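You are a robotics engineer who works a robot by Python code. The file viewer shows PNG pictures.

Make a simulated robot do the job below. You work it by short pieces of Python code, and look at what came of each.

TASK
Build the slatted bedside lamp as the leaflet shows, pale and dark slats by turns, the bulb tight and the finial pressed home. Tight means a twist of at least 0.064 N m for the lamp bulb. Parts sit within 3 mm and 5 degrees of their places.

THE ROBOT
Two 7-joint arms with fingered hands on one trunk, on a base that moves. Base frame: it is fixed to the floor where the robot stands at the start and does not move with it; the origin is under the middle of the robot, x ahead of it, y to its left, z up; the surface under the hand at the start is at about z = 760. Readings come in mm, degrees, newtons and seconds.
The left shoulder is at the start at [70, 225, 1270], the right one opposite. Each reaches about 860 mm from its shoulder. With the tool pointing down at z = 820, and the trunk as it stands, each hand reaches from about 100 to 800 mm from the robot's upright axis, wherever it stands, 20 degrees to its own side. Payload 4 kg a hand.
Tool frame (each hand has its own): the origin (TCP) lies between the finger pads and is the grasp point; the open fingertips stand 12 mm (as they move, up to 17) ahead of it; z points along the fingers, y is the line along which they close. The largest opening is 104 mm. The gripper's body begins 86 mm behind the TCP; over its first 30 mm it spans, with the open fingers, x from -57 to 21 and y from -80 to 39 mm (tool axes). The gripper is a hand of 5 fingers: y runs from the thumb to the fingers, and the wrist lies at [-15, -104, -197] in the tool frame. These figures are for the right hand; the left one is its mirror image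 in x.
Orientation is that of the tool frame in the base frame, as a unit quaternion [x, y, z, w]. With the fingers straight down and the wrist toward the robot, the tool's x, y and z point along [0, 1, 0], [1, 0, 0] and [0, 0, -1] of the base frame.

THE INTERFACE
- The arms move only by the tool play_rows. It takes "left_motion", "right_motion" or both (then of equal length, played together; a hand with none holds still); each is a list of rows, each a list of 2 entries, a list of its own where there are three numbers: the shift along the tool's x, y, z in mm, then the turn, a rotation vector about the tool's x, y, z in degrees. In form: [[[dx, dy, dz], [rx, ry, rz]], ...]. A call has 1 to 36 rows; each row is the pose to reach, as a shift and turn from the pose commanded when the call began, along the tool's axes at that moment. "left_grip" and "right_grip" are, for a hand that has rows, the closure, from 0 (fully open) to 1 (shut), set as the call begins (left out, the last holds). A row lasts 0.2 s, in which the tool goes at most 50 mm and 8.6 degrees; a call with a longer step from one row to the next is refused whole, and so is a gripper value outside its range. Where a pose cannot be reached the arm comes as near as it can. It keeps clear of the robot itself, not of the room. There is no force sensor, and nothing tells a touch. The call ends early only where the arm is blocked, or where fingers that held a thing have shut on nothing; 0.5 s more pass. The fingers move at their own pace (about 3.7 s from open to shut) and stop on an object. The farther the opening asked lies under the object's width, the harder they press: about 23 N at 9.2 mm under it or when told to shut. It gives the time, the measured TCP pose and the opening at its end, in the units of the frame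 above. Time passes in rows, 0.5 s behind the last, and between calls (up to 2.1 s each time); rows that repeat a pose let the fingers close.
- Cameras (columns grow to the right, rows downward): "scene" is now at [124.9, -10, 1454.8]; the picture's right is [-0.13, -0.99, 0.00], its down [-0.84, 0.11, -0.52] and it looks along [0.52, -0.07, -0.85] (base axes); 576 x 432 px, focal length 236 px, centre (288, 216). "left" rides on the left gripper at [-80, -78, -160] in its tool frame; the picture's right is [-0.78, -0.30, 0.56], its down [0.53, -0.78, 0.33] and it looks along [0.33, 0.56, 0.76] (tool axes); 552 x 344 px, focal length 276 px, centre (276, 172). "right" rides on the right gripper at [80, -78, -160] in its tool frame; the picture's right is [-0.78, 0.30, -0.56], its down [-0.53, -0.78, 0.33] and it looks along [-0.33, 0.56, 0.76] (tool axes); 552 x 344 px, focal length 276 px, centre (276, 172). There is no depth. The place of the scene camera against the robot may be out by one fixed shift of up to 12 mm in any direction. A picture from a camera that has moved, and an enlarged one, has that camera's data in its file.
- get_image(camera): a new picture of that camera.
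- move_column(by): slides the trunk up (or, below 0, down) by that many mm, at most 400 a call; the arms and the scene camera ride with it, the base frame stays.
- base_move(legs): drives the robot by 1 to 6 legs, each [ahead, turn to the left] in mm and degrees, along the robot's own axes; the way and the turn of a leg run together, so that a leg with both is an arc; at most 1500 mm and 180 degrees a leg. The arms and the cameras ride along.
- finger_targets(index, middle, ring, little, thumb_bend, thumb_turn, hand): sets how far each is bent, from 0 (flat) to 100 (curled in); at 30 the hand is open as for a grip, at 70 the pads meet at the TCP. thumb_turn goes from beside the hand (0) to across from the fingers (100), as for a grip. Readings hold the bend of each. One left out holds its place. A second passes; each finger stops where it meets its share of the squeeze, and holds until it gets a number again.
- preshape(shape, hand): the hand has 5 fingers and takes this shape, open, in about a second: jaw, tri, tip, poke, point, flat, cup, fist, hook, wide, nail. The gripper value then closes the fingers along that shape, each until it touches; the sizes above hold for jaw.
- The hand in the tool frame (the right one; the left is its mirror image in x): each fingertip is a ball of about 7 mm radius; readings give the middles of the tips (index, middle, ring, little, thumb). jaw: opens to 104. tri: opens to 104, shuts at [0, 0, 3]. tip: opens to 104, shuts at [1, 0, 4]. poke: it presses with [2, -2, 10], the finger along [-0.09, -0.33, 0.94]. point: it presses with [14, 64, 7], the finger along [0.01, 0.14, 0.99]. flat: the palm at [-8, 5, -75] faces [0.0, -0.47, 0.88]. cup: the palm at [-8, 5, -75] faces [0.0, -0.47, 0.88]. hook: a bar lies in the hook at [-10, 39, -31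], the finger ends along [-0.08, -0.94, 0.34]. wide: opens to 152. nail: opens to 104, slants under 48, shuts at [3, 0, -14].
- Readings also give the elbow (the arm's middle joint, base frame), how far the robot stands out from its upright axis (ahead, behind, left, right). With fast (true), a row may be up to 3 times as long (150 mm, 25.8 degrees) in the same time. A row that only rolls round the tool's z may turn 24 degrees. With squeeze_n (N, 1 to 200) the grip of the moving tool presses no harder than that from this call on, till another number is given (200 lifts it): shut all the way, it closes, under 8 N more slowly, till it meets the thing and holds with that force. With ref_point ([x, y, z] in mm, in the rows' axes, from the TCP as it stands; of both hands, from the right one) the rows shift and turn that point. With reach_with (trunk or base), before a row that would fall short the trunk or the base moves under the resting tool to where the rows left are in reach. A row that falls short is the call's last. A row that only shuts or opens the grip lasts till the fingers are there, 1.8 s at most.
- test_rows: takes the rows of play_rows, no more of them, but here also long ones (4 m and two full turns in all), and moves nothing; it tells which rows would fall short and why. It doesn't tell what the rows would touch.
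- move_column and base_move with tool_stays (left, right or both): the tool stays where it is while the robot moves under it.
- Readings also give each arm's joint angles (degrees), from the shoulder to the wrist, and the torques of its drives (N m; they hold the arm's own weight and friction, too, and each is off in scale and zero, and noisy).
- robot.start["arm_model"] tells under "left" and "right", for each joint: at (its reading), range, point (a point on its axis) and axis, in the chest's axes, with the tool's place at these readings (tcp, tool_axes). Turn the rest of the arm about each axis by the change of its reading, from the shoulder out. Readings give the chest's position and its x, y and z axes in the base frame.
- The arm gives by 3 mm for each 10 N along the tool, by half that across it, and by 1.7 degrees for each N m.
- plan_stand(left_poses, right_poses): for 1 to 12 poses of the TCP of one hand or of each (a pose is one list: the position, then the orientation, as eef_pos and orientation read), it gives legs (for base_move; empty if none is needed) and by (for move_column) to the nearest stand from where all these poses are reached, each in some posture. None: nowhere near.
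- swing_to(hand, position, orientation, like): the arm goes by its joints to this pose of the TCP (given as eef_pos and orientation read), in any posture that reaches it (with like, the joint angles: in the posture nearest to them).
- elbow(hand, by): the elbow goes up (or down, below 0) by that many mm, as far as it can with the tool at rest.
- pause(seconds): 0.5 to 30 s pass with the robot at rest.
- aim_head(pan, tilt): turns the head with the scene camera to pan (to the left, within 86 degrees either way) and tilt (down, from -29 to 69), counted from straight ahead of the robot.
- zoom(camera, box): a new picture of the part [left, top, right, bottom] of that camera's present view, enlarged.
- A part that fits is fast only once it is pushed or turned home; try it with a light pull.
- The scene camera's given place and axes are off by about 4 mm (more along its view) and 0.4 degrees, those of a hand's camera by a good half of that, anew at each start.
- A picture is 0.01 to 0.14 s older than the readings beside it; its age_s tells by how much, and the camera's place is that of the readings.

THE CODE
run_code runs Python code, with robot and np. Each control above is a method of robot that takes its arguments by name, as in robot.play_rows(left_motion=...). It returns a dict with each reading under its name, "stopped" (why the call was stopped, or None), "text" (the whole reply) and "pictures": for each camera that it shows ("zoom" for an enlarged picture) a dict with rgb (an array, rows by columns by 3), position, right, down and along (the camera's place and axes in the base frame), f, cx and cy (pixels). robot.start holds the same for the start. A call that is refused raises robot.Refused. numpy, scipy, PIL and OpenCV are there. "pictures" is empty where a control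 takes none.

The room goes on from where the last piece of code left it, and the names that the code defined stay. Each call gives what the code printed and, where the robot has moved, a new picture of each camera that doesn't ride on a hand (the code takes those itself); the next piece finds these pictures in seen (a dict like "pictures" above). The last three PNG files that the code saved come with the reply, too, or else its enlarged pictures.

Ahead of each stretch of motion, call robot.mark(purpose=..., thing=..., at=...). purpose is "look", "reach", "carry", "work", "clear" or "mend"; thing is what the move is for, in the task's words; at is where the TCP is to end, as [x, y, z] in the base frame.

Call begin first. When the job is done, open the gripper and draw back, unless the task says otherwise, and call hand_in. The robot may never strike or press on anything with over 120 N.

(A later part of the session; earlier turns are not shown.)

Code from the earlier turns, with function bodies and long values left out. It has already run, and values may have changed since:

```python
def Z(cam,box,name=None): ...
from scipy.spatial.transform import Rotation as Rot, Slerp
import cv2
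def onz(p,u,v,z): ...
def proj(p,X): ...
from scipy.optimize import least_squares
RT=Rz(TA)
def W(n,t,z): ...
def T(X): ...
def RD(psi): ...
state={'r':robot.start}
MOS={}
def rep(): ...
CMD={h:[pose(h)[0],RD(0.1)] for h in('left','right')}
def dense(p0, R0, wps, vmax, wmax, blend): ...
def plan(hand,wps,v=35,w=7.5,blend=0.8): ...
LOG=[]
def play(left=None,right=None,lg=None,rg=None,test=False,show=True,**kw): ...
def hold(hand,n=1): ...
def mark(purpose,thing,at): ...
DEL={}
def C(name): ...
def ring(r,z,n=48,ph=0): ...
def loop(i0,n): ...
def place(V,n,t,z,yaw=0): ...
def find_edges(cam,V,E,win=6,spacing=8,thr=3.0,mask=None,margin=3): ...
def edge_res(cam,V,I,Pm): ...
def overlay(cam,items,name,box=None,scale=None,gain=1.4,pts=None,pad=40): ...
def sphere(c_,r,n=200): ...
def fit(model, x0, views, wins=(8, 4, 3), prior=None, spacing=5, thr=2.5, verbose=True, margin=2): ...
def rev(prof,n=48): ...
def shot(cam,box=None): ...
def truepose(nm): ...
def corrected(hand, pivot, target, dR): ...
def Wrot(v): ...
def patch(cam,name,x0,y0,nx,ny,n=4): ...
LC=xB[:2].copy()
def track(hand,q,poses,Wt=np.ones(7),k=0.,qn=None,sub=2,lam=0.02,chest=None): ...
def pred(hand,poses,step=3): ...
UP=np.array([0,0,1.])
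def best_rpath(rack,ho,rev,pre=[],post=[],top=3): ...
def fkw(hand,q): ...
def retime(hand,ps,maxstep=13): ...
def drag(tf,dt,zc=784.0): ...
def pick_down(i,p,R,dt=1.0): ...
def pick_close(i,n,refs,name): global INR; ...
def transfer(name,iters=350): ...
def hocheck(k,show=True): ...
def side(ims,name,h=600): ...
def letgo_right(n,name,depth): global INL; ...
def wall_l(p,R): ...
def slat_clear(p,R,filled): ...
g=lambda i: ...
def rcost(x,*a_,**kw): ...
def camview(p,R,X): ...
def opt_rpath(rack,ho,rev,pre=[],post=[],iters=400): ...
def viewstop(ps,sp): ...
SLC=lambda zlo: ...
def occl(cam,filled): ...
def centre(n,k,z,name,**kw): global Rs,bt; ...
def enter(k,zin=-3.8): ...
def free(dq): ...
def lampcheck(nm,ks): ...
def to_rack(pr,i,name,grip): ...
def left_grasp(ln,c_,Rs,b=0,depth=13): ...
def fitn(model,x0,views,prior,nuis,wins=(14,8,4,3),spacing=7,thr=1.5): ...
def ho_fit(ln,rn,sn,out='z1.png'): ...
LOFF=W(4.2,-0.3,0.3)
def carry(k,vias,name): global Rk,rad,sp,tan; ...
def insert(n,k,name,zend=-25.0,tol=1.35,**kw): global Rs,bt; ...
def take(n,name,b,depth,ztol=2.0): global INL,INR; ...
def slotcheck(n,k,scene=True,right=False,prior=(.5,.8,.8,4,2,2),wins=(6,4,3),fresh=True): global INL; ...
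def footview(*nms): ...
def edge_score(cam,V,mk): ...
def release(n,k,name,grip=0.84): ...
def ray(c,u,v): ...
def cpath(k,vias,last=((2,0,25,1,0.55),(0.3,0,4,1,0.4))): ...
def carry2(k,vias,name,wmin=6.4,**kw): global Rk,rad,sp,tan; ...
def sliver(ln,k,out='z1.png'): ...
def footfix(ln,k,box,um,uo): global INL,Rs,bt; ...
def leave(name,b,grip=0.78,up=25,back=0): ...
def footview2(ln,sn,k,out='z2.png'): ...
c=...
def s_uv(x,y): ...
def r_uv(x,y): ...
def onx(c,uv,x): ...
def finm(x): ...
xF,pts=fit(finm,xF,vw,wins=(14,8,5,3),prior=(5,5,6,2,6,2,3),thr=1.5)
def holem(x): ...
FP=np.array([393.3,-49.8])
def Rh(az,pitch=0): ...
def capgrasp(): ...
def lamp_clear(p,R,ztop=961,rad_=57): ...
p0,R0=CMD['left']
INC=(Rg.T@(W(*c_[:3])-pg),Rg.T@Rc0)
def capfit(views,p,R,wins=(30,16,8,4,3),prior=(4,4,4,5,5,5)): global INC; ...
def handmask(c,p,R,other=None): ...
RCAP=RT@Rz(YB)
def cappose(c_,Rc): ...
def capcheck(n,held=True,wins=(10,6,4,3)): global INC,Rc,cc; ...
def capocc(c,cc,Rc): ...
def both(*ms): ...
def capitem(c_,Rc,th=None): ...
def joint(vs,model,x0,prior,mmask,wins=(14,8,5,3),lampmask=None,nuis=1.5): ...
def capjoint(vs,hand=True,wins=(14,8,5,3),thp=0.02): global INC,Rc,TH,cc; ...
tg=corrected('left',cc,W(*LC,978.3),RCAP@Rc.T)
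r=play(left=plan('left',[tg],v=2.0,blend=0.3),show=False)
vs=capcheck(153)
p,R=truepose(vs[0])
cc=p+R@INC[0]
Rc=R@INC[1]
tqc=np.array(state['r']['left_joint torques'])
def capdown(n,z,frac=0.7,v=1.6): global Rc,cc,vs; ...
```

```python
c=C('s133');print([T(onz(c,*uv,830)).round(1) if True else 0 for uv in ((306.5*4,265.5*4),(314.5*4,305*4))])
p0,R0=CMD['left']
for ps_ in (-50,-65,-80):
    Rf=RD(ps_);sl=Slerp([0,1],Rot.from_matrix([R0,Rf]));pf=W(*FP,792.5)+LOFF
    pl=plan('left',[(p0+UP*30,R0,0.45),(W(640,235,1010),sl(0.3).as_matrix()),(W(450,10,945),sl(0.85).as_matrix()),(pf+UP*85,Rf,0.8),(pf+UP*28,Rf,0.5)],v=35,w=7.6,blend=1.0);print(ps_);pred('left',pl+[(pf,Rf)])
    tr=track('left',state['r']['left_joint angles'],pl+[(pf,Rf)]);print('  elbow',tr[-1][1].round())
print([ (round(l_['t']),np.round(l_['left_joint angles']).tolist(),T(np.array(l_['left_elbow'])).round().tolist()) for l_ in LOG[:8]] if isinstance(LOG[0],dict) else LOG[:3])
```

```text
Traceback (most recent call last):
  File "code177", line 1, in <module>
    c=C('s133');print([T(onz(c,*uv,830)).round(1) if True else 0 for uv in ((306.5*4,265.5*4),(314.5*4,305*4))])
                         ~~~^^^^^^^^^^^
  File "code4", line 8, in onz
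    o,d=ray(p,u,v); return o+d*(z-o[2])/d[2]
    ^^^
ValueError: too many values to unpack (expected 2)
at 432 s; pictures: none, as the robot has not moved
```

```python
def ray(c,u,v):
    d=np.array(c['along'])+(u-c['cx'])/c['f']*np.array(c['right'])+(v-c['cy'])/c['f']*np.array(c['down']);return np.array(c['position']),d/np.linalg.norm(d)
BX=np.array([[345,-5,830],[490,-5,830],[490,255,830],[345,255,830.]])
def boxm(x): return [(place(np.array([[0,0,0],[x[4],0,0],[x[4],x[5],0],[0,x[5],0.]]),*x[:4]),loop(0,4))]
xX,pts=fit(boxm,[345,-5,830,0,145,260],[(C(v),None) for v in ('s2','l28','l137')],wins=(20,10,5,3),prior=(8,8,8,4,8,8))
side([overlay(C(v),boxm(xX)+finm(xF),None,pad=30) for v in ('s2','l28')],'z1.png',520)
p0,R0=CMD['left']
for ps_ in (-50,-65,-80):
    Rf=RD(ps_);sl=Slerp([0,1],Rot.from_matrix([R0,Rf]));pf=W(*FP,792.5)+LOFF
    pl=plan('left',[(p0+UP*30,R0,0.45),(W(640,235,1010),sl(0.3).as_matrix()),(W(450,10,945),sl(0.85).as_matrix()),(pf+UP*85,Rf,0.8),(pf+UP*28,Rf,0.5)],v=35,w=7.6,blend=1.0);print(ps_);pred('left',pl+[(pf,Rf)])
    tr=track('left',state['r']['left_joint angles'],pl+[(pf,Rf)]);print('  elbow',tr[-1][1].round(),play(left=pl+[(pf,Rf)],test=True)[1][:150])
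print(str(LOG[:6])[:1500])
```

```text
fit [350.06 -12.16 823.54   0.63 134.01 275.73] +- [0.07 0.11 0.23 0.01 0.07 0.21] ['v0/0 n219 0.15', 'v1/0 n212 0.17', 'v2/0 n194 0.16']
-50
 pred left 27 elbow t 341.0 494.0 qmin [ 30.   4. -99.  78.  -1. -94.  54.] qmax [ 50.  32. -55. 119.  19. -55.  80.] step 7.0 end [ 30.   4. -99.  88.  -1. -55.  56.]
  elbow [ 353.  341. 1063.] every row is in reach
left fingertips at the last pose, as now bent (base frame): [[389.0, -129.0, 789.0], [406.0, -119.0, 789.0], [401.0, -84.0, 858.
-65
 pred left 27 elbow t 351.0 501.0 qmin [ 33.   6. -98.  78.  11. -92.  37.] qmax [ 50.  33. -55. 120.  20. -46.  80.] step 7.0 end [ 33.   6. -98.  87.  11. -46.  37.]
  elbow [ 364.  351. 1070.] every row is in reach
left fingertips at the last pose, as now bent (base frame): [[382.0, -130.0, 789.0], [400.0, -125.0, 789.0], [405.0, -90.0, 858.
-80
 pred left 27 elbow t 352.0 508.0 qmin [ 36.   6. -99.  78.  16. -91.  15.] qmax [ 50.  35. -55. 120.  29. -39.  80.] step 7.0 end [ 36.   6. -99.  85.  27. -39.  15.]
  elbow [ 382.  352. 1082.] every row is in reach
left fingertips at the last pose, as now bent (base frame): [[375.0, -129.0, 789.0], [394.0, -128.0, 789.0], [408.0, -96.0, 858.
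[('right', 11.1, array([ 410., -290.,  875.]), array([ 0.93, -1.27, -1.2 ]), array([-0.01,  0.11,  0.13])), ('left', 16.3, array([499., -54., 935.]), array([-1.06, -0.88,  2.1 ]), array([-0.17,  0.2 ,  0.33])), ('left', 18.2, array([502.79, -50.47, 831.  ]), array([-2.53, -0.67,  0.1 ]), array([-0.19,  0.31,  0.33])), ('left', 20.1, array([503.99, -49.87, 831.  ]), array([-0.91,  0.22, -0.6 ]), array([-0.14,  0.08,  0.33])), ('left', 25.6, array([721.35, 312.6 , 910.  ]), array([-1.84, -2.3 ,  0.1 ]), array([-0.34,  0.04,  0.04])), ('left', 27.2, array([724.41, 313.85, 883.9 ]), array([-2.68,  0.18, -0.9 ]), array([ 0.43,  0.05, -0.1 ]))]
at 432 s; pictures: scene, z1.png
```

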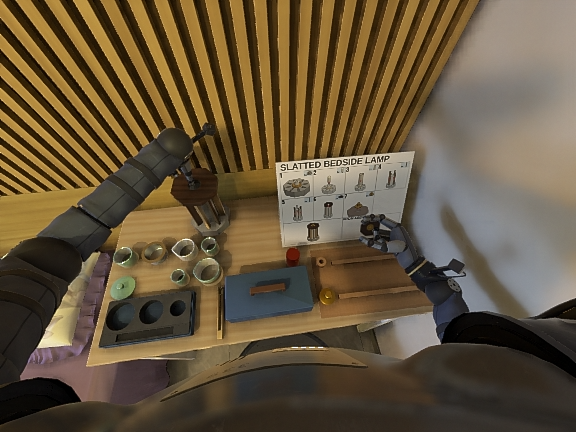

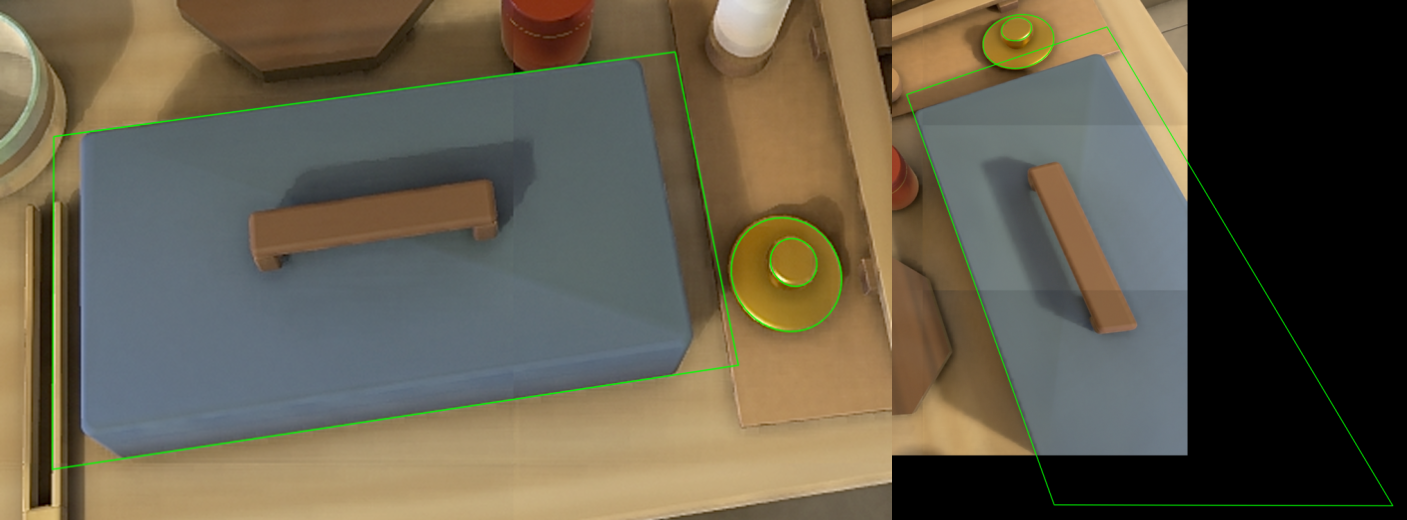

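```python
Rf=RD(-65);sl=Slerp([0,1],Rot.from_matrix([R0,Rf]));pf=W(*FP,792.5)+W(2.5,0,0)
pl=[(p0,R0),(p0+UP*2,R0)]+dense(p0+UP*2,R0,[(p0+UP*34,R0,0.45),(W(640,235,1015),sl(0.3).as_matrix()),(W(440,15,940),sl(0.85).as_matrix()),(pf+UP*85,Rf,0.8),(pf+UP*28,Rf,0.5)],35,7.6,0.8)
print([T(p).round().tolist() for p,R in pl[:7]],min(wall_l(p-LOFF,R) for p,R in pl));pred('left',pl)
n,tx=play(left=pl,test=True);assert tx.startswith('every row'),tx
mark('clear','cap',p0+UP*34);r=play(left=pl[:4],lg=0.5);assert not r['stopped'];print(r['left_fingertips'],r['left_joint torques'])
u=proj(shot('right'),W(*LC,965));side([g(Z('right',[int(u[0]-46),int(u[1]-40),int(u[0]+46),int(u[1]+40)])['rgb']),g(Z('scene',[150,150,246,222])['rgb'])],'z1.png',500)
```

```text
[[761.0, 344.0, 965.0], [761.0, 344.0, 967.0], [761.0, 344.0, 969.0], [761.0, 344.0, 979.0], [758.0, 341.0, 992.0], [743.0, 327.0, 1001.0], [718.0, 305.0, 1005.0]] 20.127121340348367
 pred left 27 elbow t 356.0 502.0 qmin [ 34.   7. -97.  78.  12. -92.  37.] qmax [ 50.  33. -55. 121.  20. -51.  80.] step 7.0 end [ 34.   7. -97.  93.  12. -51.  37.]
t 433.7 stopped None chest [ 119.23  110.07 1349.4 ]
  left T [756.11 344.11 978.7 ] y [ 0.75  0.67 -0.02] z [-0.01 -0.01 -1.  ] w 51.4 q [ 50.  28. -56.  80.  18. -89.  80.] elbow [ 426.  477. 1164.]
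  right T [ 505.38 -144.19  980.5 ] y [ 0.91 -0.41 -0.  ] z [ 0.41  0.91 -0.  ] w 41.4 q [-29.  12.  19. 100. 124. -48. -19.] elbow [  48. -191. 1062.]
   left meas-cmd [-4.92  0.33 -0.3 ] [-0.11  0.2   0.18]
[[-8.4, 33.6, 4.0], [8.1, 32.6, 4.3], [24.9, -7.6, -56.5], [35.7, -8.4, -62.6], [-0.8, -33.5, 3.1]] [21.48, 1.97, 5.18, 5.2, -0.36, 0.02, -0.12]
at 434 s; pictures: scene, z1.png
```

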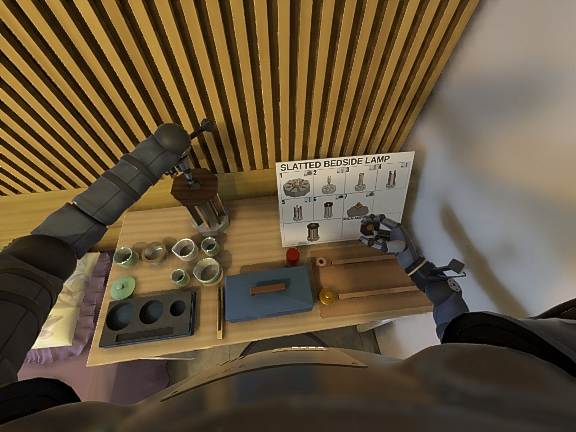

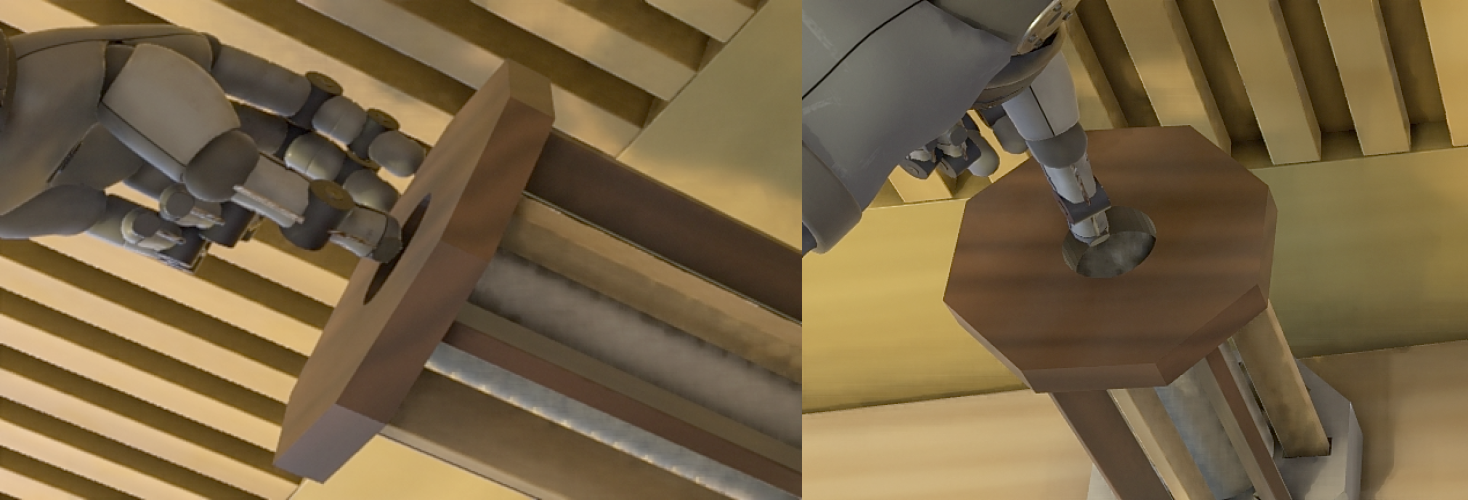

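```python
p0,R0=CMD['left']
pl=plan('left',[(p0+UP*22,R0,0.45),(W(640,235,1015),sl(0.3).as_matrix()),(W(440,15,940),sl(0.85).as_matrix()),(pf+UP*85,Rf,0.8),(pf+UP*26,Rf,0.5)],v=35,w=7.6,blend=0.8);print([T(p).round().tolist() for p,R in pl[:4]])
assert np.linalg.norm((pl[0][0]-p0)[:2])<2 and pl[1][0][2]>984
n,tx=play(left=pl,test=True);assert tx.startswith('every row'),tx
mark('reach','finial',pf);r=play(left=pl,lg=0.68);assert not r['stopped'];print(r['left_fingertips'],r['left_joint torques'])
vs=capcheck(156)
for v_ in vs: DEL[v_]=np.zeros(6)
capjoint(vs[1:],wins=(8,5,3))
p,R=truepose('l156');ft=np.array(r['left_fingertips'])[[0,1,4]]
overlay(C('l156'),[(sphere(p+R@f_,7.3),'hull') for f_ in ft]+finm(xF),'z2.png',pad=60)
```

```text
[[761.0, 344.0, 981.0], [760.0, 343.0, 990.0], [751.0, 335.0, 1000.0], [729.0, 315.0, 1005.0]]
t 439.0 stopped None chest [ 119.23  110.07 1349.1 ]
  left T [392.23 -48.48 818.6 ] y [ 0.43 -0.91 -0.  ] z [-0.  0. -1.] w 34.0 q [ 35.   7. -98.  93.  12. -51.  39.] elbow [ 375.  354. 1076.]
  right T [ 505.47 -144.17  980.6 ] y [ 0.91 -0.41 -0.  ] z [ 0.41  0.91 -0.  ] w 41.4 q [-29.  12.  19. 100. 124. -47. -19.] elbow [  48. -191. 1062.]
   left meas-cmd [-3.57  1.32  0.1 ] [0.05 0.25 0.19]
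[[-9.1, 23.7, 3.5], [8.6, 23.8, 3.9], [25.0, -5.8, -55.7], [35.7, -8.4, -62.6], [0.9, -24.1, 2.3]] [10.48, -4.32, 3.94, 7.06, -0.22, 0.64, -0.1]
['s156 lamp n133 0.18', 's156 obj n80 0.22', 'r156 lamp n323 0.30', 'r156 obj n76 0.15'] nuis [[0.2, -0.2, 0.2], [-0.9, 0.9, 2.5]]
CAP off [ -0.66  -0.52 969.65] rot [-0.16 -0.02 -0.46] th 16.8 in tool [ 456.4  -189.86 -151.45]
at 439 s; pictures: scene, z1.png, z2.png
```

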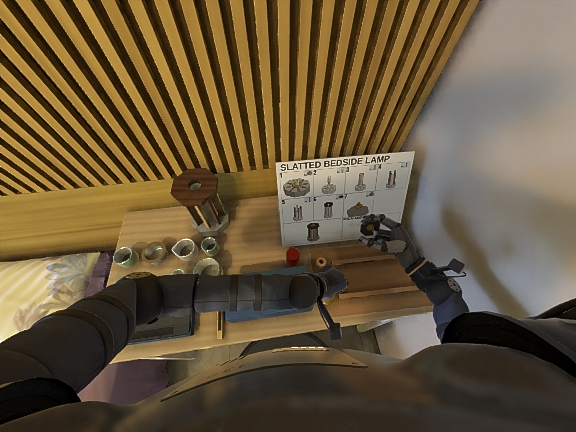

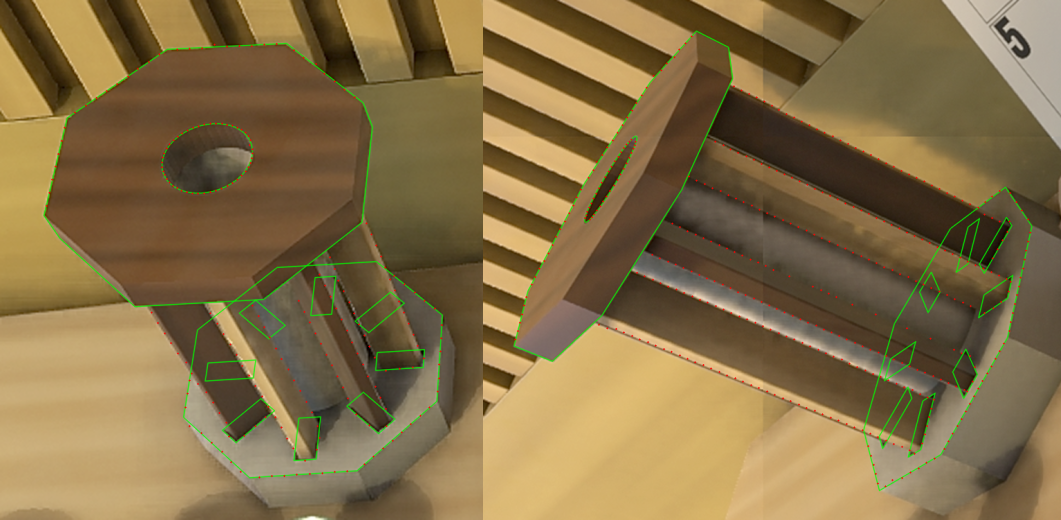

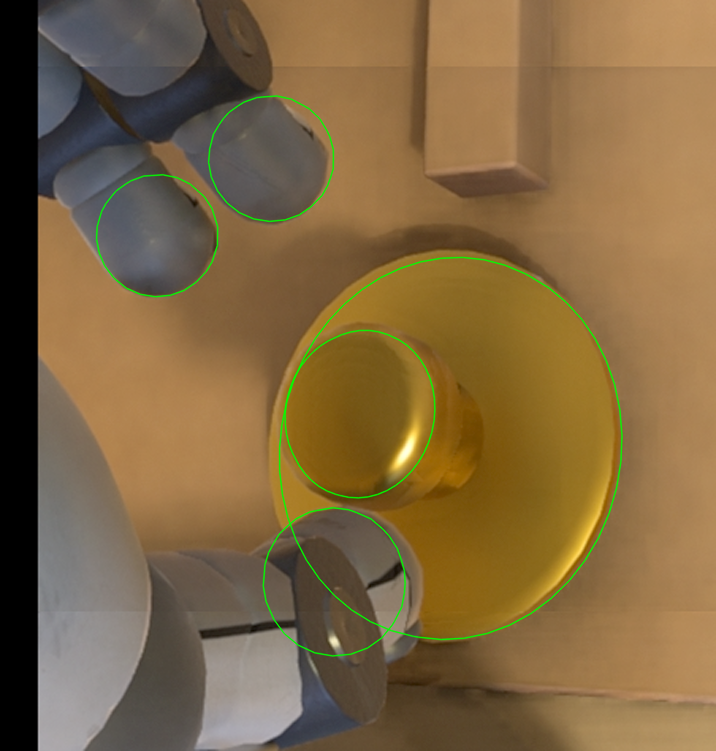

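```python
def finm2(x):
    n,t,zf,rf,zk,rk,hk=x
    return [(place(rev([(rf,0),(rf,-1.5)]),n,t,zf,0),'hull'),(place(rev([(rk-2.5,0),(rk-0.8,-0.8),(rk,-2.5),(rk,-hk)]),n,t,zk,0),'hull')]
xF2,pts=fit(finm2,[393.5,-50,771.5,25,795,11.2,8],[(C('l156'),handmask(C('l156'),p,R)),(C('l4'),None),(C('s2'),None),(C('s133'),None),(C('l3'),None)],wins=(5,4,3),prior=(2,2,2,.3,2,.5,2),thr=1.0)
x=xF2;neck=[(place(ring(7.5,0),x[0],x[1],z_,0),loop(0,48)) for z_ in (774,778)]
side([overlay(C(v),finm2(xF2)+neck,None,pad=20) for v in ('l156','l4','r81')],'z1.png',560)
# leaflet drawing of the finial
best=[(np.linalg.norm(np.array(C(k)['position'])-W(640,-195,875)),k) for k in MOS if k in DEL and k!='tmp'];best.sort()
out=[]
for d,k in best:
    c=C(k);X=W(640,-195,875)
    if (X-c['position'])@c['along']<50: continue
    u=proj(c,X).astype(int)
    if 100<u[0]<c['rgb'].shape[1]-100 and 100<u[1]<c['rgb'].shape[0]-100 and c['rgb'][u[1],u[0]].sum()>0: out.append((k,round(d),u))
print(out[:8])
side([overlay(C(k),[],None,box=[u[0]-200,u[1]-200,u[0]+200,u[1]+200]) for k,d,u in out[:3]],'z2.png',520)
```

```text
fit [393.81 -49.62 771.37  24.66 795.71  10.98   9.56] +- [0.02 0.02 0.09 0.02 0.15 0.03 0.25] ['v0/0 n76 0.97', 'v0/1 n48 0.60', 'v1/0 n156 1.20', 'v1/1 n56 1.34', 'v2/0 n48 0.56', 'v2/1 n2 0.93', 'v3/0 n48 0.57', 'v3/1 n2 1.26', 'v4/0 n114 1.14', 'v4/1 n42 1.72']
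[('l5', 327, array([568, 368])), ('l4', 328, array([561, 370])), ('l3', 378, array([850, 559])), ('r0', 433, array([1197,  852])), ('r1', 481, array([1071, 1115])), ('l62', 522, array([1205,  198])), ('l61', 522, array([1205,  199])), ('l60', 524, array([1209,  212]))]
at 439 s; pictures: z1.png, z2.png
```

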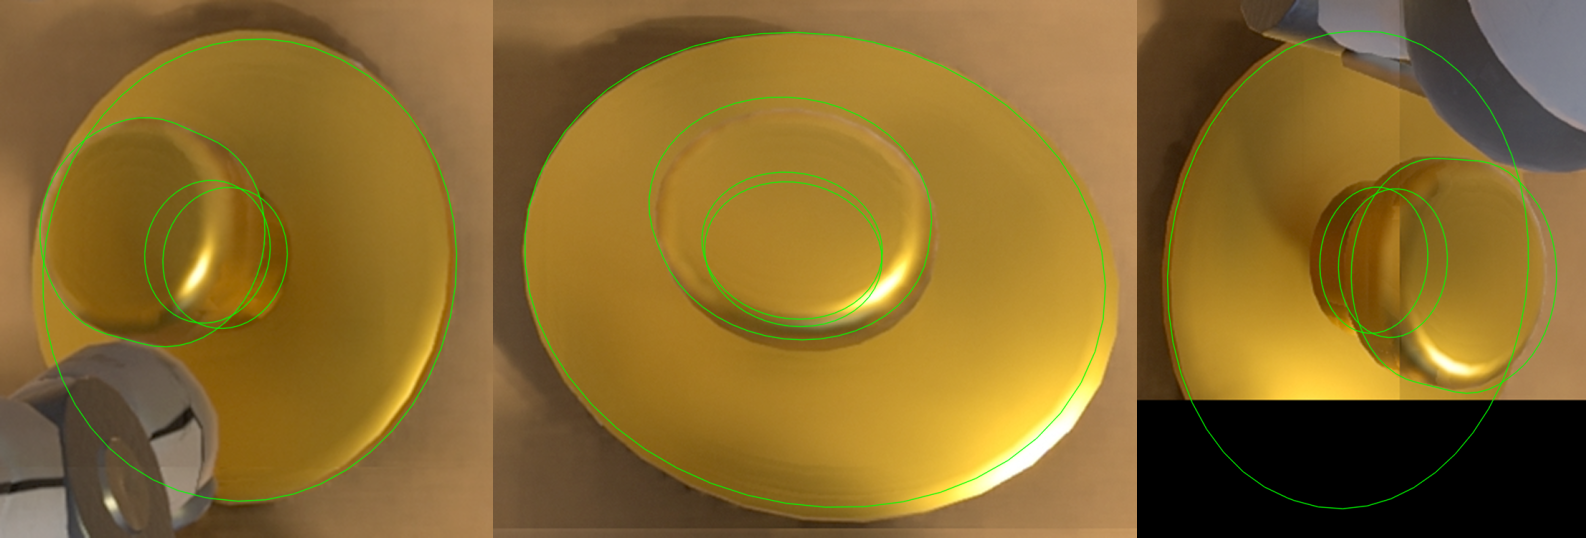

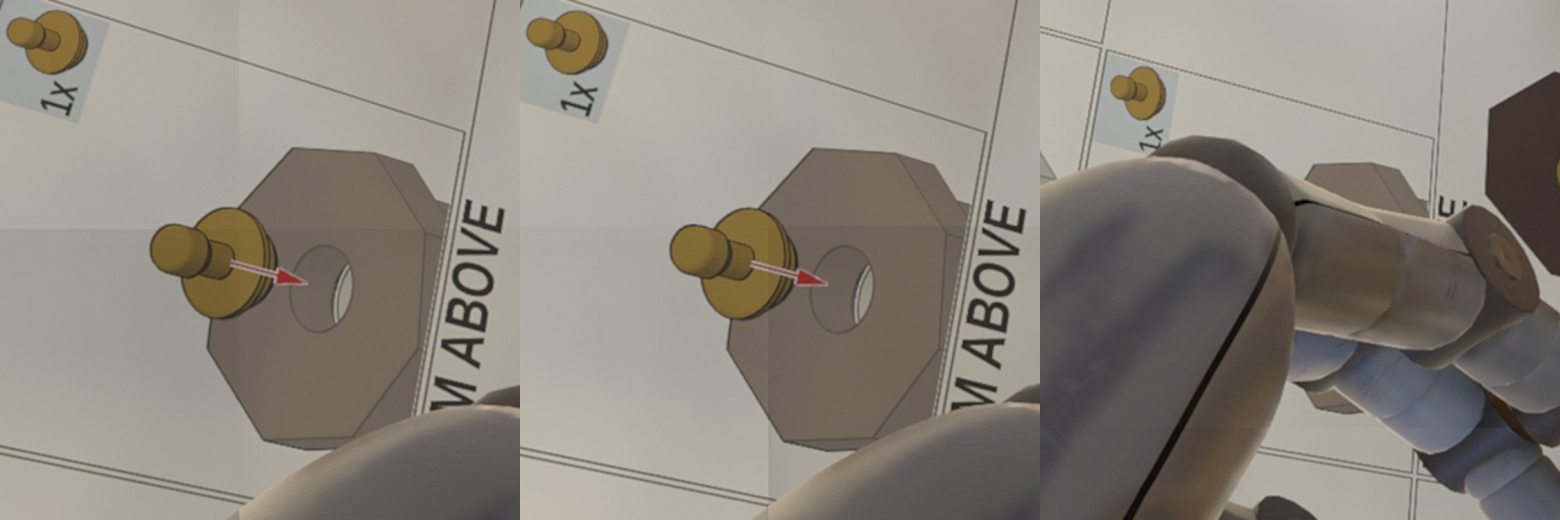

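```python
FPc=W(393.7,-49.9,792.3);pg=FPc-Rf[:,1]*0.5;tg=pg+(CMD['left'][0]-p);Rc_=CMD['left'][1]@R.T@Rf;tq=np.array(state['r']['left_joint torques'])
r=play(left=plan('left',[(tg+UP*12,Rc_),(tg,Rc_,0.6)],v=9,blend=0.3),show=False);dq=np.array(r['left_joint torques'])-tq;print('dq',dq,r['left_fingertips'])
assert np.abs(dq).max()<1.6
r=play(left=hold('left',3),lg=1,squeeze_n=20,show=False);print(r['t'],r['left_grip_width'],r['left_fingertips'],np.array(r['left_joint torques'])-tq)
assert 9<r['left_grip_width']<24
p0,R0=CMD['left'];mark('carry','finial',W(*LC,991))
r=play(left=plan('left',[(p0+UP*6,R0,0.3),(p0+UP*40,R0)],v=16,blend=0.5),show=False);print(r['t'],r['left_grip_width'],r['left_fingertips'],np.array(r['left_joint torques'])-tq)
FLG=rev([(25,0),(25,-2.0)]);KNB=rev([(8.5,22.5),(10.2,21.7),(11,20),(11,12)]);PLG=rev([(19.3,-2),(19.3,-7),(18,-10)])
def finitem(c_,R_): return [(V@R_.T+c_,'hull') for V in (FLG,KNB)]
INF=(Rf.T@(W(393.7,-49.9,772.3)-pg),Rf.T@RT)
patch('left','l157',245,130,2,2);DEL['l157']=np.zeros(6);p,R=truepose('l157')
def finfit(views,p,R,wins=(20,12,6,3)):
    global INF
    c0=p+R@INF[0];R0=R@INF[1];pv=c0+R0[:,2]*17
    def ps(x): Rn=Wrot([x[3],x[4],0])@R0;return pv+RT@x[:3]-Rn[:,2]*17,Rn
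    x,pts=fit(lambda x:finitem(*ps(x)),np.zeros(5),views,wins=wins,prior=(2,2,1.5,4,4),spacing=8,thr=1.5);c_,Rn=ps(x);INF=(R.T@(c_-p),R.T@Rn)
    print('fin',T(c_),'axis',T(Rn[:,2]).round(3).tolist(),'in tool',INF[0]);return c_,Rn,pts
cf,Rn,pts=finfit([(C('l157'),handmask(C('l157'),p,R))],p,R);ft=np.array(r['left_fingertips'])[[0,1,4]]
overlay(C('l157'),finitem(cf,Rn)+[(sphere(p+R@f_,7.3),'hull') for f_ in ft],'z1.png',pad=60,pts=pts[0])
```

```text
left meas-cmd [-3.66  0.66 -0.76] [ 0.28 -0.02 -0.18]
dq [ 0.   -1.14 -0.24 -0.08  0.03 -0.06  0.01] [[-9.1, 23.7, 3.5], [8.6, 23.8, 3.9], [25.0, -5.8, -55.7], [35.7, -8.4, -62.6], [0.9, -24.1, 2.3]]
   left meas-cmd [-3.84  0.54 -0.36] [ 0.28 -0.02 -0.18]
442.4 15.3 [[-9.3, 14.3, 3.5], [9.8, 13.9, 4.4], [24.5, -8.2, -63.3], [36.1, -7.4, -68.3], [-0.3, -15.8, 1.7]] [ 0.3  -0.53 -0.25 -0.32  0.08 -0.16  0.  ]
   left meas-cmd [-4.    1.73 -0.16] [ 0.28 -0.02 -0.18]
443.8 14.7 [[-9.3, 14.3, 3.5], [9.8, 13.9, 4.4], [24.8, -4.0, -66.0], [36.8, -4.8, -71.2], [-0.3, -15.8, 1.7]] [ 1.37 -0.66  0.26 -0.15  0.11 -0.08 -0.04]
fit [ 1.28 -1.22  0.95  3.18  3.49] +- [0.25 0.13 0.46 0.67 0.37] ['v0/0 n39 0.65', 'v0/1 n14 1.79']
fin [394.36 -49.78 814.62] axis [0.055, -0.055, 0.997] in tool [ 0.11  0.85 19.  ]
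at 444 s; pictures: scene, z1.png
```

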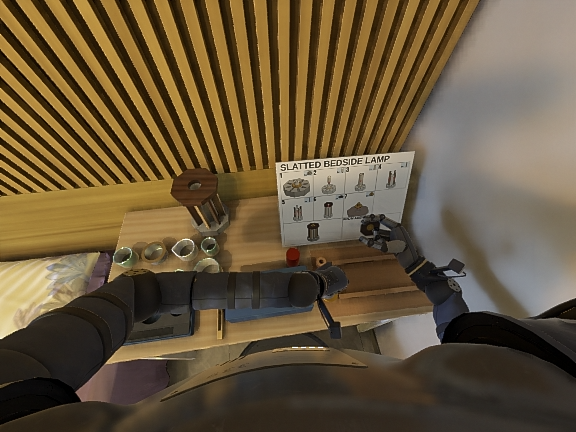

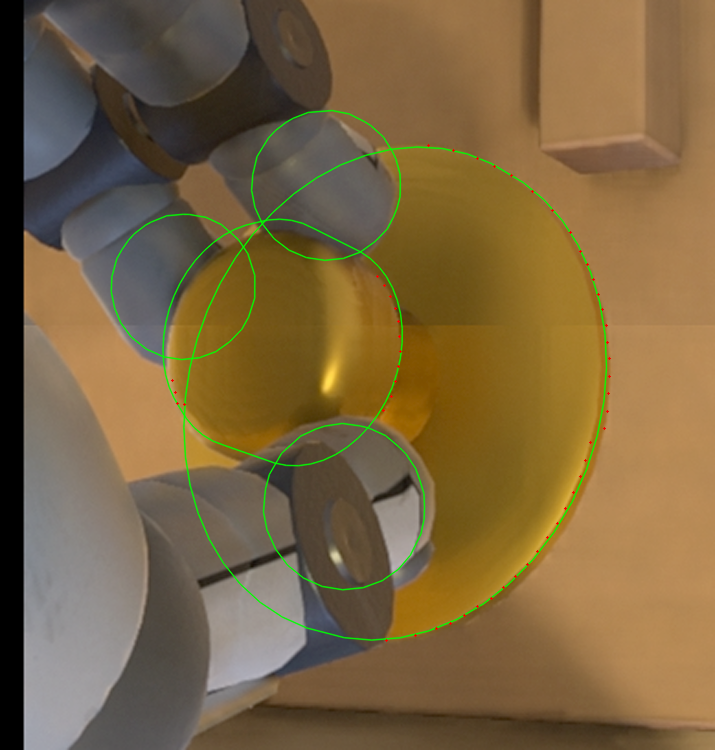

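```python
INF=(np.array([0,0.3,19.8]),Rf.T@RT);CC=cc.copy();CC[2]=969.4;p0,R0=CMD['left']
def finpose(c_,R): return c_-R@INF[0]+LOFF,R
Rl=RD(-60)
pl=plan('left',[(p0+W(8,0,75),R0,0.9),(W(540,120,1025),R0),(*finpose(CC+W(-8,-8,50),Rl),0.9),(*finpose(CC+UP*17.5,Rl),0.35)],v=35,w=7,blend=1.3);pred('left',pl)
print([T(p-LOFF+R@[0,0,31]).round().tolist() for p,R in pl[:8]],[T(p-LOFF+R@[0,0,31]).round().tolist() for p,R in pl[-10:]],min(wall_l(p-LOFF,R) for p,R in pl))
n,tx=play(left=pl,test=True);assert tx.startswith('every row'),tx
B_=np.array([T(p-LOFF+R@[0,0,31]) for p,R in pl]);assert all(b[2]>835 for b in B_ if b[1]>-28) and all(b[2]>870 for b in B_ if b[1]>20) and all(b[2]>974 for b in B_ if np.linalg.norm(b[:2]-LC)<110)
r=play(left=pl);assert not r['stopped'];print(r['left_fingertips'],r['left_joint torques'])
vs=capcheck(158)
for v_ in vs: DEL[v_]=np.zeros(6)
capjoint(vs,wins=(8,5,3))
def finview(out='z2.png'):
    u=proj(shot('right'),CC+UP*14);v=proj(shot('scene'),CC+UP*14)
    side([g(Z('right',[int(u[0]-23),int(u[1]-23),int(u[0]+23),int(u[1]+23)])['rgb']),g(Z('scene',[int(v[0]-18),int(v[1]-18),int(v[0]+18),int(v[1]+18)])['rgb'])],out,620)
finview()
```

```text
pred left 25 elbow t 358.0 566.0 qmin [ 36.   7. -98.  76.  13. -62. -39.] qmax [ 68.  48. -77. 118.  97. -49.  38.] step 6.0 end [ 66.  45. -77.  76.  97. -51. -39.]
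[[394.0, -49.0, 803.0], [395.0, -49.0, 812.0], [398.0, -49.0, 831.0], [404.0, -44.0, 856.0], [415.0, -33.0, 880.0], [430.0, -13.0, 900.0], [449.0, 10.0, 916.0], [468.0, 34.0, 933.0]] [[630.0, 218.0, 1001.0], [651.0, 240.0, 1003.0], [673.0, 263.0, 1005.0], [693.0, 283.0, 1005.0], [709.0, 299.0, 1003.0], [718.0, 309.0, 996.0], [722.0, 313.0, 987.0], [724.0, 315.0, 980.0], [725.0, 316.0, 976.0], [725.0, 316.0, 976.0]] 31.641953966475967
t 449.3 stopped None chest [ 119.33  110.08 1349.3 ]
  left T [ 724.6   315.23 1007.  ] y [ 0.5  -0.86 -0.  ] z [-0.  0. -1.] w 14.7 q [ 65.  45. -75.  78.  96. -52. -38.] elbow [ 411.  556. 1248.]
  right T [ 505.57 -144.16  980.5 ] y [ 0.91 -0.41 -0.  ] z [ 0.41  0.91 -0.  ] w 41.4 q [-29.  12.  19. 100. 124. -47. -19.] elbow [  48. -191. 1062.]
   left meas-cmd [-4.45 -0.18  0.  ] [0.07 0.15 0.07]
[[-8.0, 13.0, 2.6], [9.2, 11.9, 2.9], [24.8, -4.0, -66.0], [36.8, -4.8, -71.2], [1.1, -15.7, 3.0]] [20.62, 3.16, 6.68, 2.66, 0.32, 0.66, -0.05]
['l158 lamp n114 0.25', 'l158 obj n149 0.18', 's158 lamp n133 0.24', 's158 obj n61 0.27', 'r158 lamp n323 0.34', 'r158 obj n76 0.17'] nuis [[1.4, 0.3, 0.9], [-0.0, -0.3, 0.7], [-0.5, 1.5, 2.2]]
CAP off [ -0.15  -0.07 969.27] rot [-0.22 -0.06 -0.44] th 16.8 in tool [ 2.11  1.15 38.06]
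at 449 s; pictures: scene, z1.png, z2.png
```

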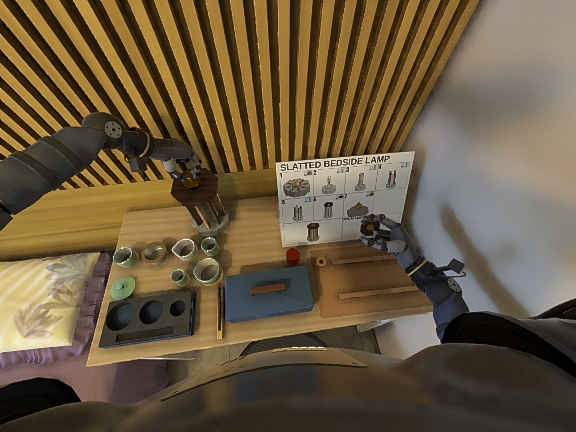

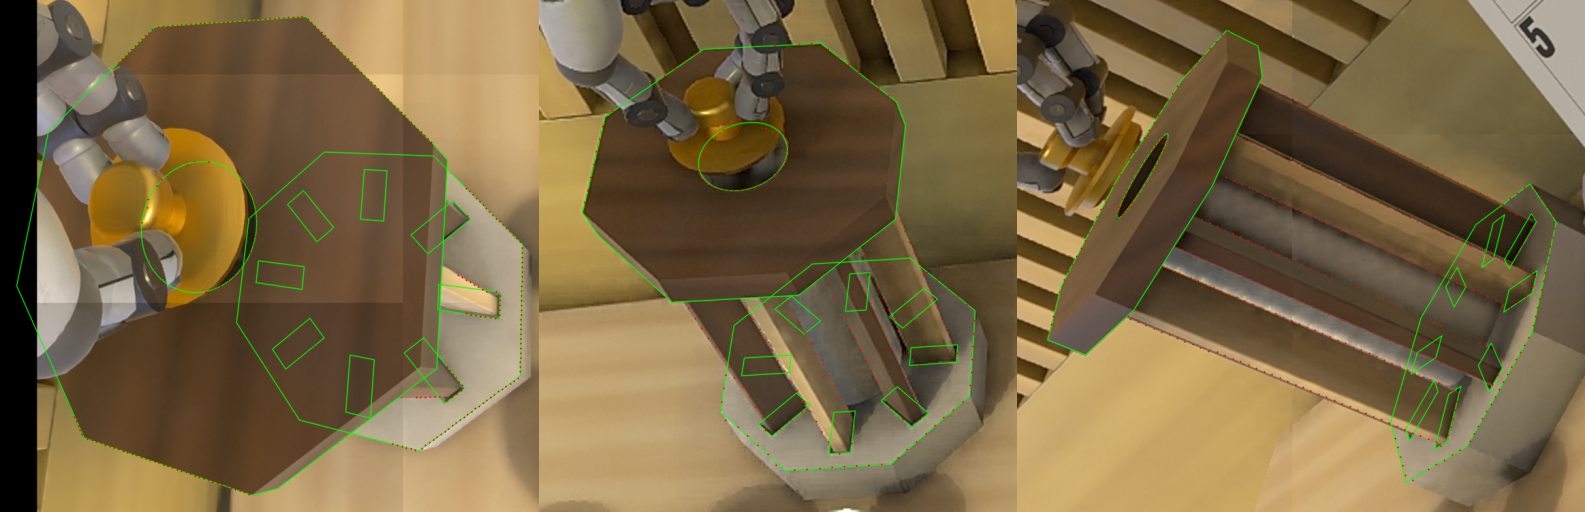

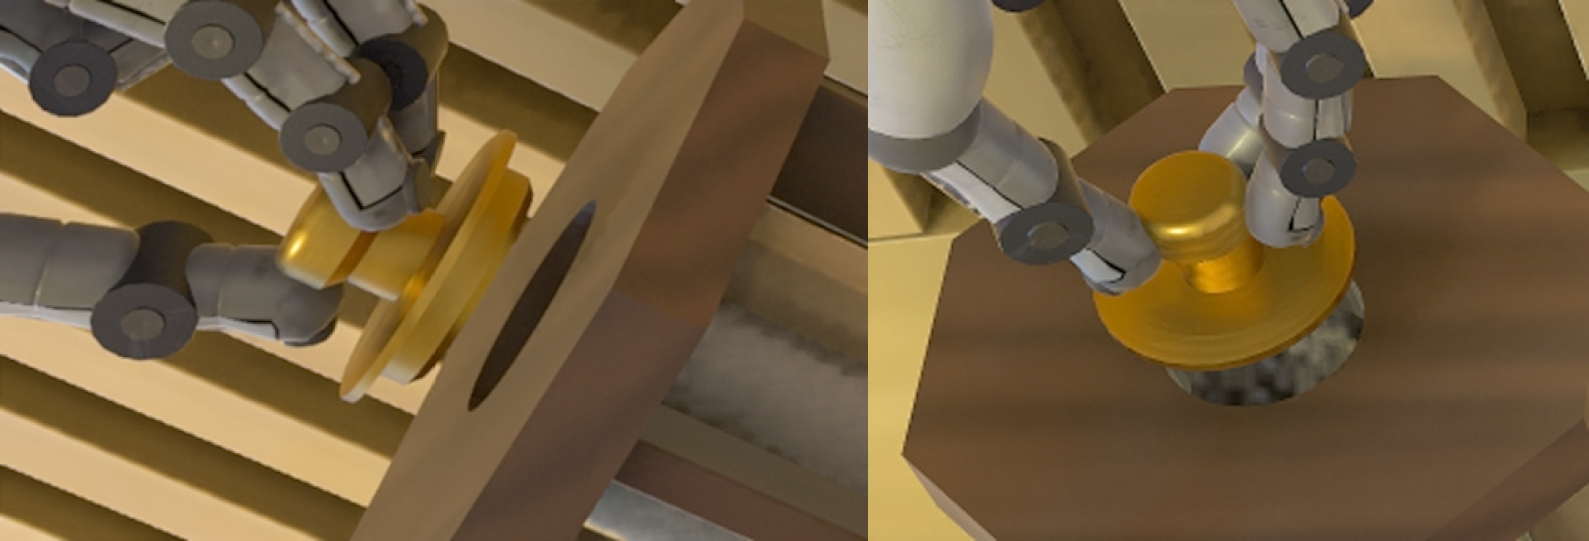

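```python
def capjoint(vs,hand=True,wins=(14,8,5,3),thp=0.02,save=True):
    global cc,Rc,CS_
    p,R=truepose(vs[0]) if vs[0][0]=='l' else (CMD['left'][0]-LOFF,CMD['left'][1]);c0,R0=cc,Rc;ps=lambda x:(c0+RT@x[:3],Wrot(x[3:6])@R0)
    x,CS_,pts=joint(vs,lambda x:capitem(*ps(x))[:1],np.zeros(6),[4,4,4,5,5,5],lambda c,k:handmask(c,p,R),wins,lambda c,x:both(capocc(c,*ps(x)),handmask(c,p,R)))
    cc,Rc=ps(x);print('CAP off',T(cc-W(*LC,0)),'rot',T(np.degrees(Rot.from_matrix(Rc@RCAP.T).as_rotvec())))
FD=np.array([25,2.5,22.0,19.4,11.0])
def finitem(c_,R_,d=None):
    d=FD if d is None else d
    return [(V@R_.T+c_,'hull') for V in (rev([(d[0]-0.5,0),(d[0],-0.5),(d[0],-d[1])]),rev([(8.5,d[2]),(10.2,d[2]-0.8),(11,d[2]-2.5),(11,d[2]-11)]),rev([(d[3],-d[1]),(d[3],-d[4]+2.5),(d[3]-2.2,-d[4])]))]
def finjoint(vs,wins=(10,6,4,3),shape=0.02,out='z1.png'):
    global cf,Rn,INF,FD
    p,R=truepose(vs[0]) if vs[0][0]=='l' else (CMD['left'][0]-LOFF,CMD['left'][1]);c0,R0=cf,Rn;ps=lambda x:(c0+RT@x[:3],Wrot([x[3],x[4],0])@R0);x=np.r_[np.zeros(5),FD];xp=x.copy();pri=np.r_[3,3,3,5,5,np.full(5,shape)]
    for win in wins:
        OB=[];M_=finitem(*ps(x),x[5:])
        for i,c in enumerate(CS_):
            H=[cv2.convexHull(proj(c,V).astype(np.float32)) for V,_ in M_];hm=handmask(c,p,R)
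            for k,(V,E) in enumerate(M_):
                m_=lambda u,X:hm(u,X) and X[2]>cc[2]+0.3 and all(cv2.pointPolygonTest(H[j],(float(u[0]),float(u[1])),True)<-1.5 for j in range(3) if j!=k)
                I,Pm=find_edges(c,V,E,win=win*{'left':1.6,'scene':0.5,'right':0.7}[c['cam']]//1+1,spacing=4,mask=m_,thr=2,margin=0)
                if len(I): OB.append((i,k,I,Pm))
        sg=max(1,win/4)
        def res(x): M_=finitem(*ps(x),x[5:]);return [edge_res(CS_[i],M_[k][0],I,Pm) for i,k,I,Pm in OB]
        def f(x): e_=np.concatenate(res(x))/sg;return np.r_[(x-xp)/pri,0.7*np.sign(e_)*np.sqrt(np.log1p(e_**2))]
        x=least_squares(f,x,max_nfev=30).x
    cf,Rn=ps(x);FD=x[5:];INF=(R.T@(cf-p),R.T@Rn);print(['%d/%d n%d %.2f'%(o[0],o[1],len(e),np.median(np.abs(e))) for o,e in zip(OB,res(x))],FD)
    print('FIN plug bottom - hole',T(cf-Rn[:,2]*FD[4]-cc),'gap under flange',round(cf[2]-FD[1]-cc[2],2),'tilt',np.degrees(T(Rn[:,2]-Rc[:,2]))[:2],'in tool',INF[0])
    side([overlay(c,finitem(cf,Rn)+capitem(cc,Rc)[1:],None,pad=12,pts=np.vstack([o[3] for o in OB if o[0]==i]+[np.zeros((0,2))])) for i,c in enumerate(CS_)],out,520)
capjoint(vs,wins=(5,3));p,R=truepose(vs[0]);cf=p+R@INF[0];Rn=R@INF[1];finjoint(vs,shape=0.8)
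```

```text
['l158 lamp n116 0.24', 'l158 obj n123 0.06', 's158 lamp n132 0.20', 's158 obj n23 0.14', 'r158 lamp n323 0.33', 'r158 obj n38 0.28'] nuis [[1.4, 0.3, 0.7], [-0.1, -0.4, 0.6], [-0.5, 1.5, 2.2]]
CAP off [ -0.01  -0.16 969.21] rot [-0.01  0.05 -0.42]
['0/0 n82 0.16', '0/1 n1 1.17', '1/0 n19 0.56', '2/0 n28 0.53', '2/1 n11 0.31', '2/2 n23 0.35'] [25.1   1.56 21.54 18.51 10.76]
FIN plug bottom - hole [-0.29  0.57 10.21] gap under flange 19.41 tilt [ 0.73 -0.19] in tool [ 2.3   0.72 17.15]
at 449 s; pictures: z1.png
```

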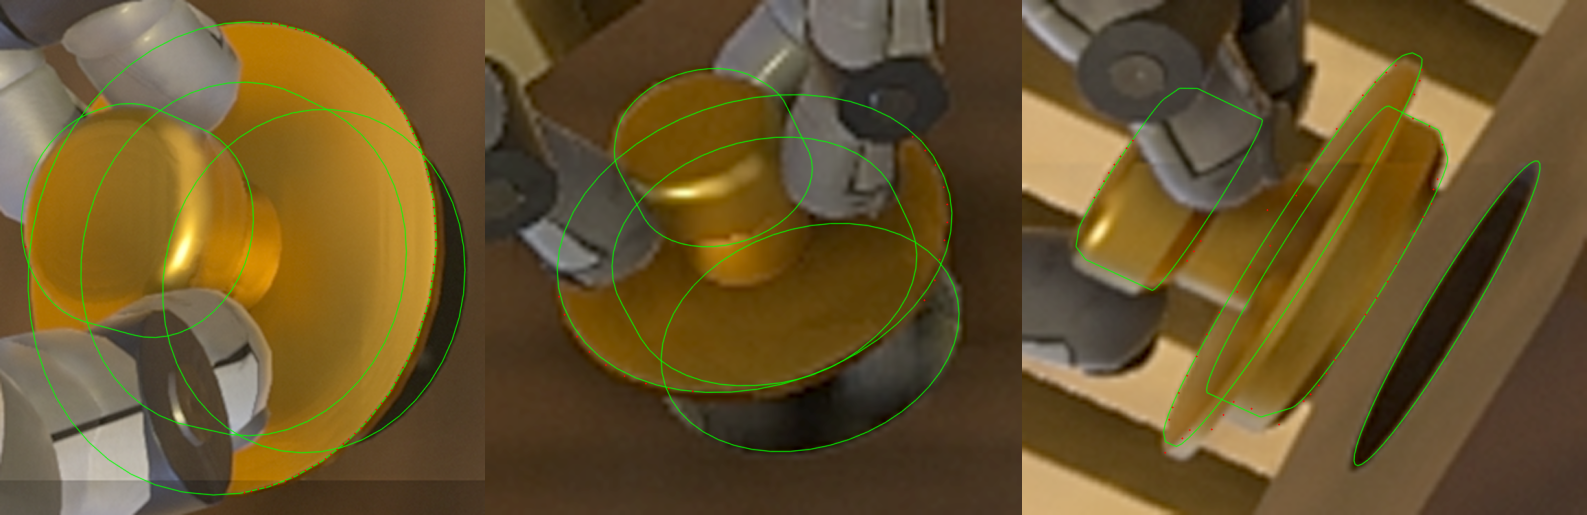

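```python
FD=np.array([25.2,3.0,21.8,19.4,11.0]);finjoint(vs,wins=(3,2,2),shape=0.15)
tqf=np.array(state['r']['left_joint torques']);d_=T(cc+UP*FD[1]-cf);print(d_);assert np.linalg.norm(d_[:2])<2
p0,R0=CMD['left'];mark('work','finial',p0+W(*d_))
r=play(left=plan('left',[(p0+W(d_[0],d_[1],-9),R0),(p0+W(*d_),R0,0.5)],v=4,blend=0.3),show=False);print(r['t'],'dq',np.array(r['left_joint torques'])-tqf,r['left_fingertips'])
def fincheck(n,wins=(8,5,3,2)):
    global vs,cf,Rn
    vs=capcheck(n)
    for v_ in vs: DEL[v_]=np.zeros(6)
    capjoint(vs,wins=(8,5,3));p,R=truepose(vs[0]);cf=p+R@INF[0];Rn=R@INF[1];finjoint(vs,wins=wins);finview()
fincheck(159)
```

```text
['0/0 n83 0.21', '0/1 n1 4.73', '1/0 n20 1.04', '2/0 n27 0.56', '2/1 n11 0.44', '2/2 n22 0.44'] [25.14  2.91 21.72 19.38 10.97]
FIN plug bottom - hole [ 0.24  0.29 10.15] gap under flange 18.2 tilt [1.02 0.35] in tool [ 2.72  1.17 17.  ]
[ -0.44  -0.36 -18.2 ]
   left meas-cmd [-4.47  1.33  0.2 ] [-0.04  0.11  0.07]
451.0 dq [-1.29 -0.63 -0.75 -0.71 -0.04 -0.22 -0.05] [[-8.0, 13.0, 2.6], [9.2, 11.9, 2.9], [24.8, -4.0, -66.0], [36.8, -4.8, -71.2], [0.5, -15.2, 3.0]]
['l159 lamp n133 0.17', 'l159 obj n140 0.06', 's159 lamp n132 0.18', 's159 obj n21 0.22', 'r159 lamp n326 0.32', 'r159 obj n38 0.20'] nuis [[-1.3, -0.5, 0.2], [0.1, -0.2, 0.5], [-0.4, 1.5, 2.2]]
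CAP off [ -0.54  -0.03 969.18] rot [-0.06 -0.05 -0.37]
['0/0 n89 0.30', '1/0 n24 0.25', '2/0 n25 0.67', '2/1 n10 0.75'] [25.14  2.91 21.72 19.38 10.97]
FIN plug bottom - hole [-0.24  0.47 -5.56] gap under flange 2.49 tilt [ 0.54 -1.55] in tool [-0.47 -0.19 15.98]
at 451 s; pictures: scene, z1.png, z2.png
```

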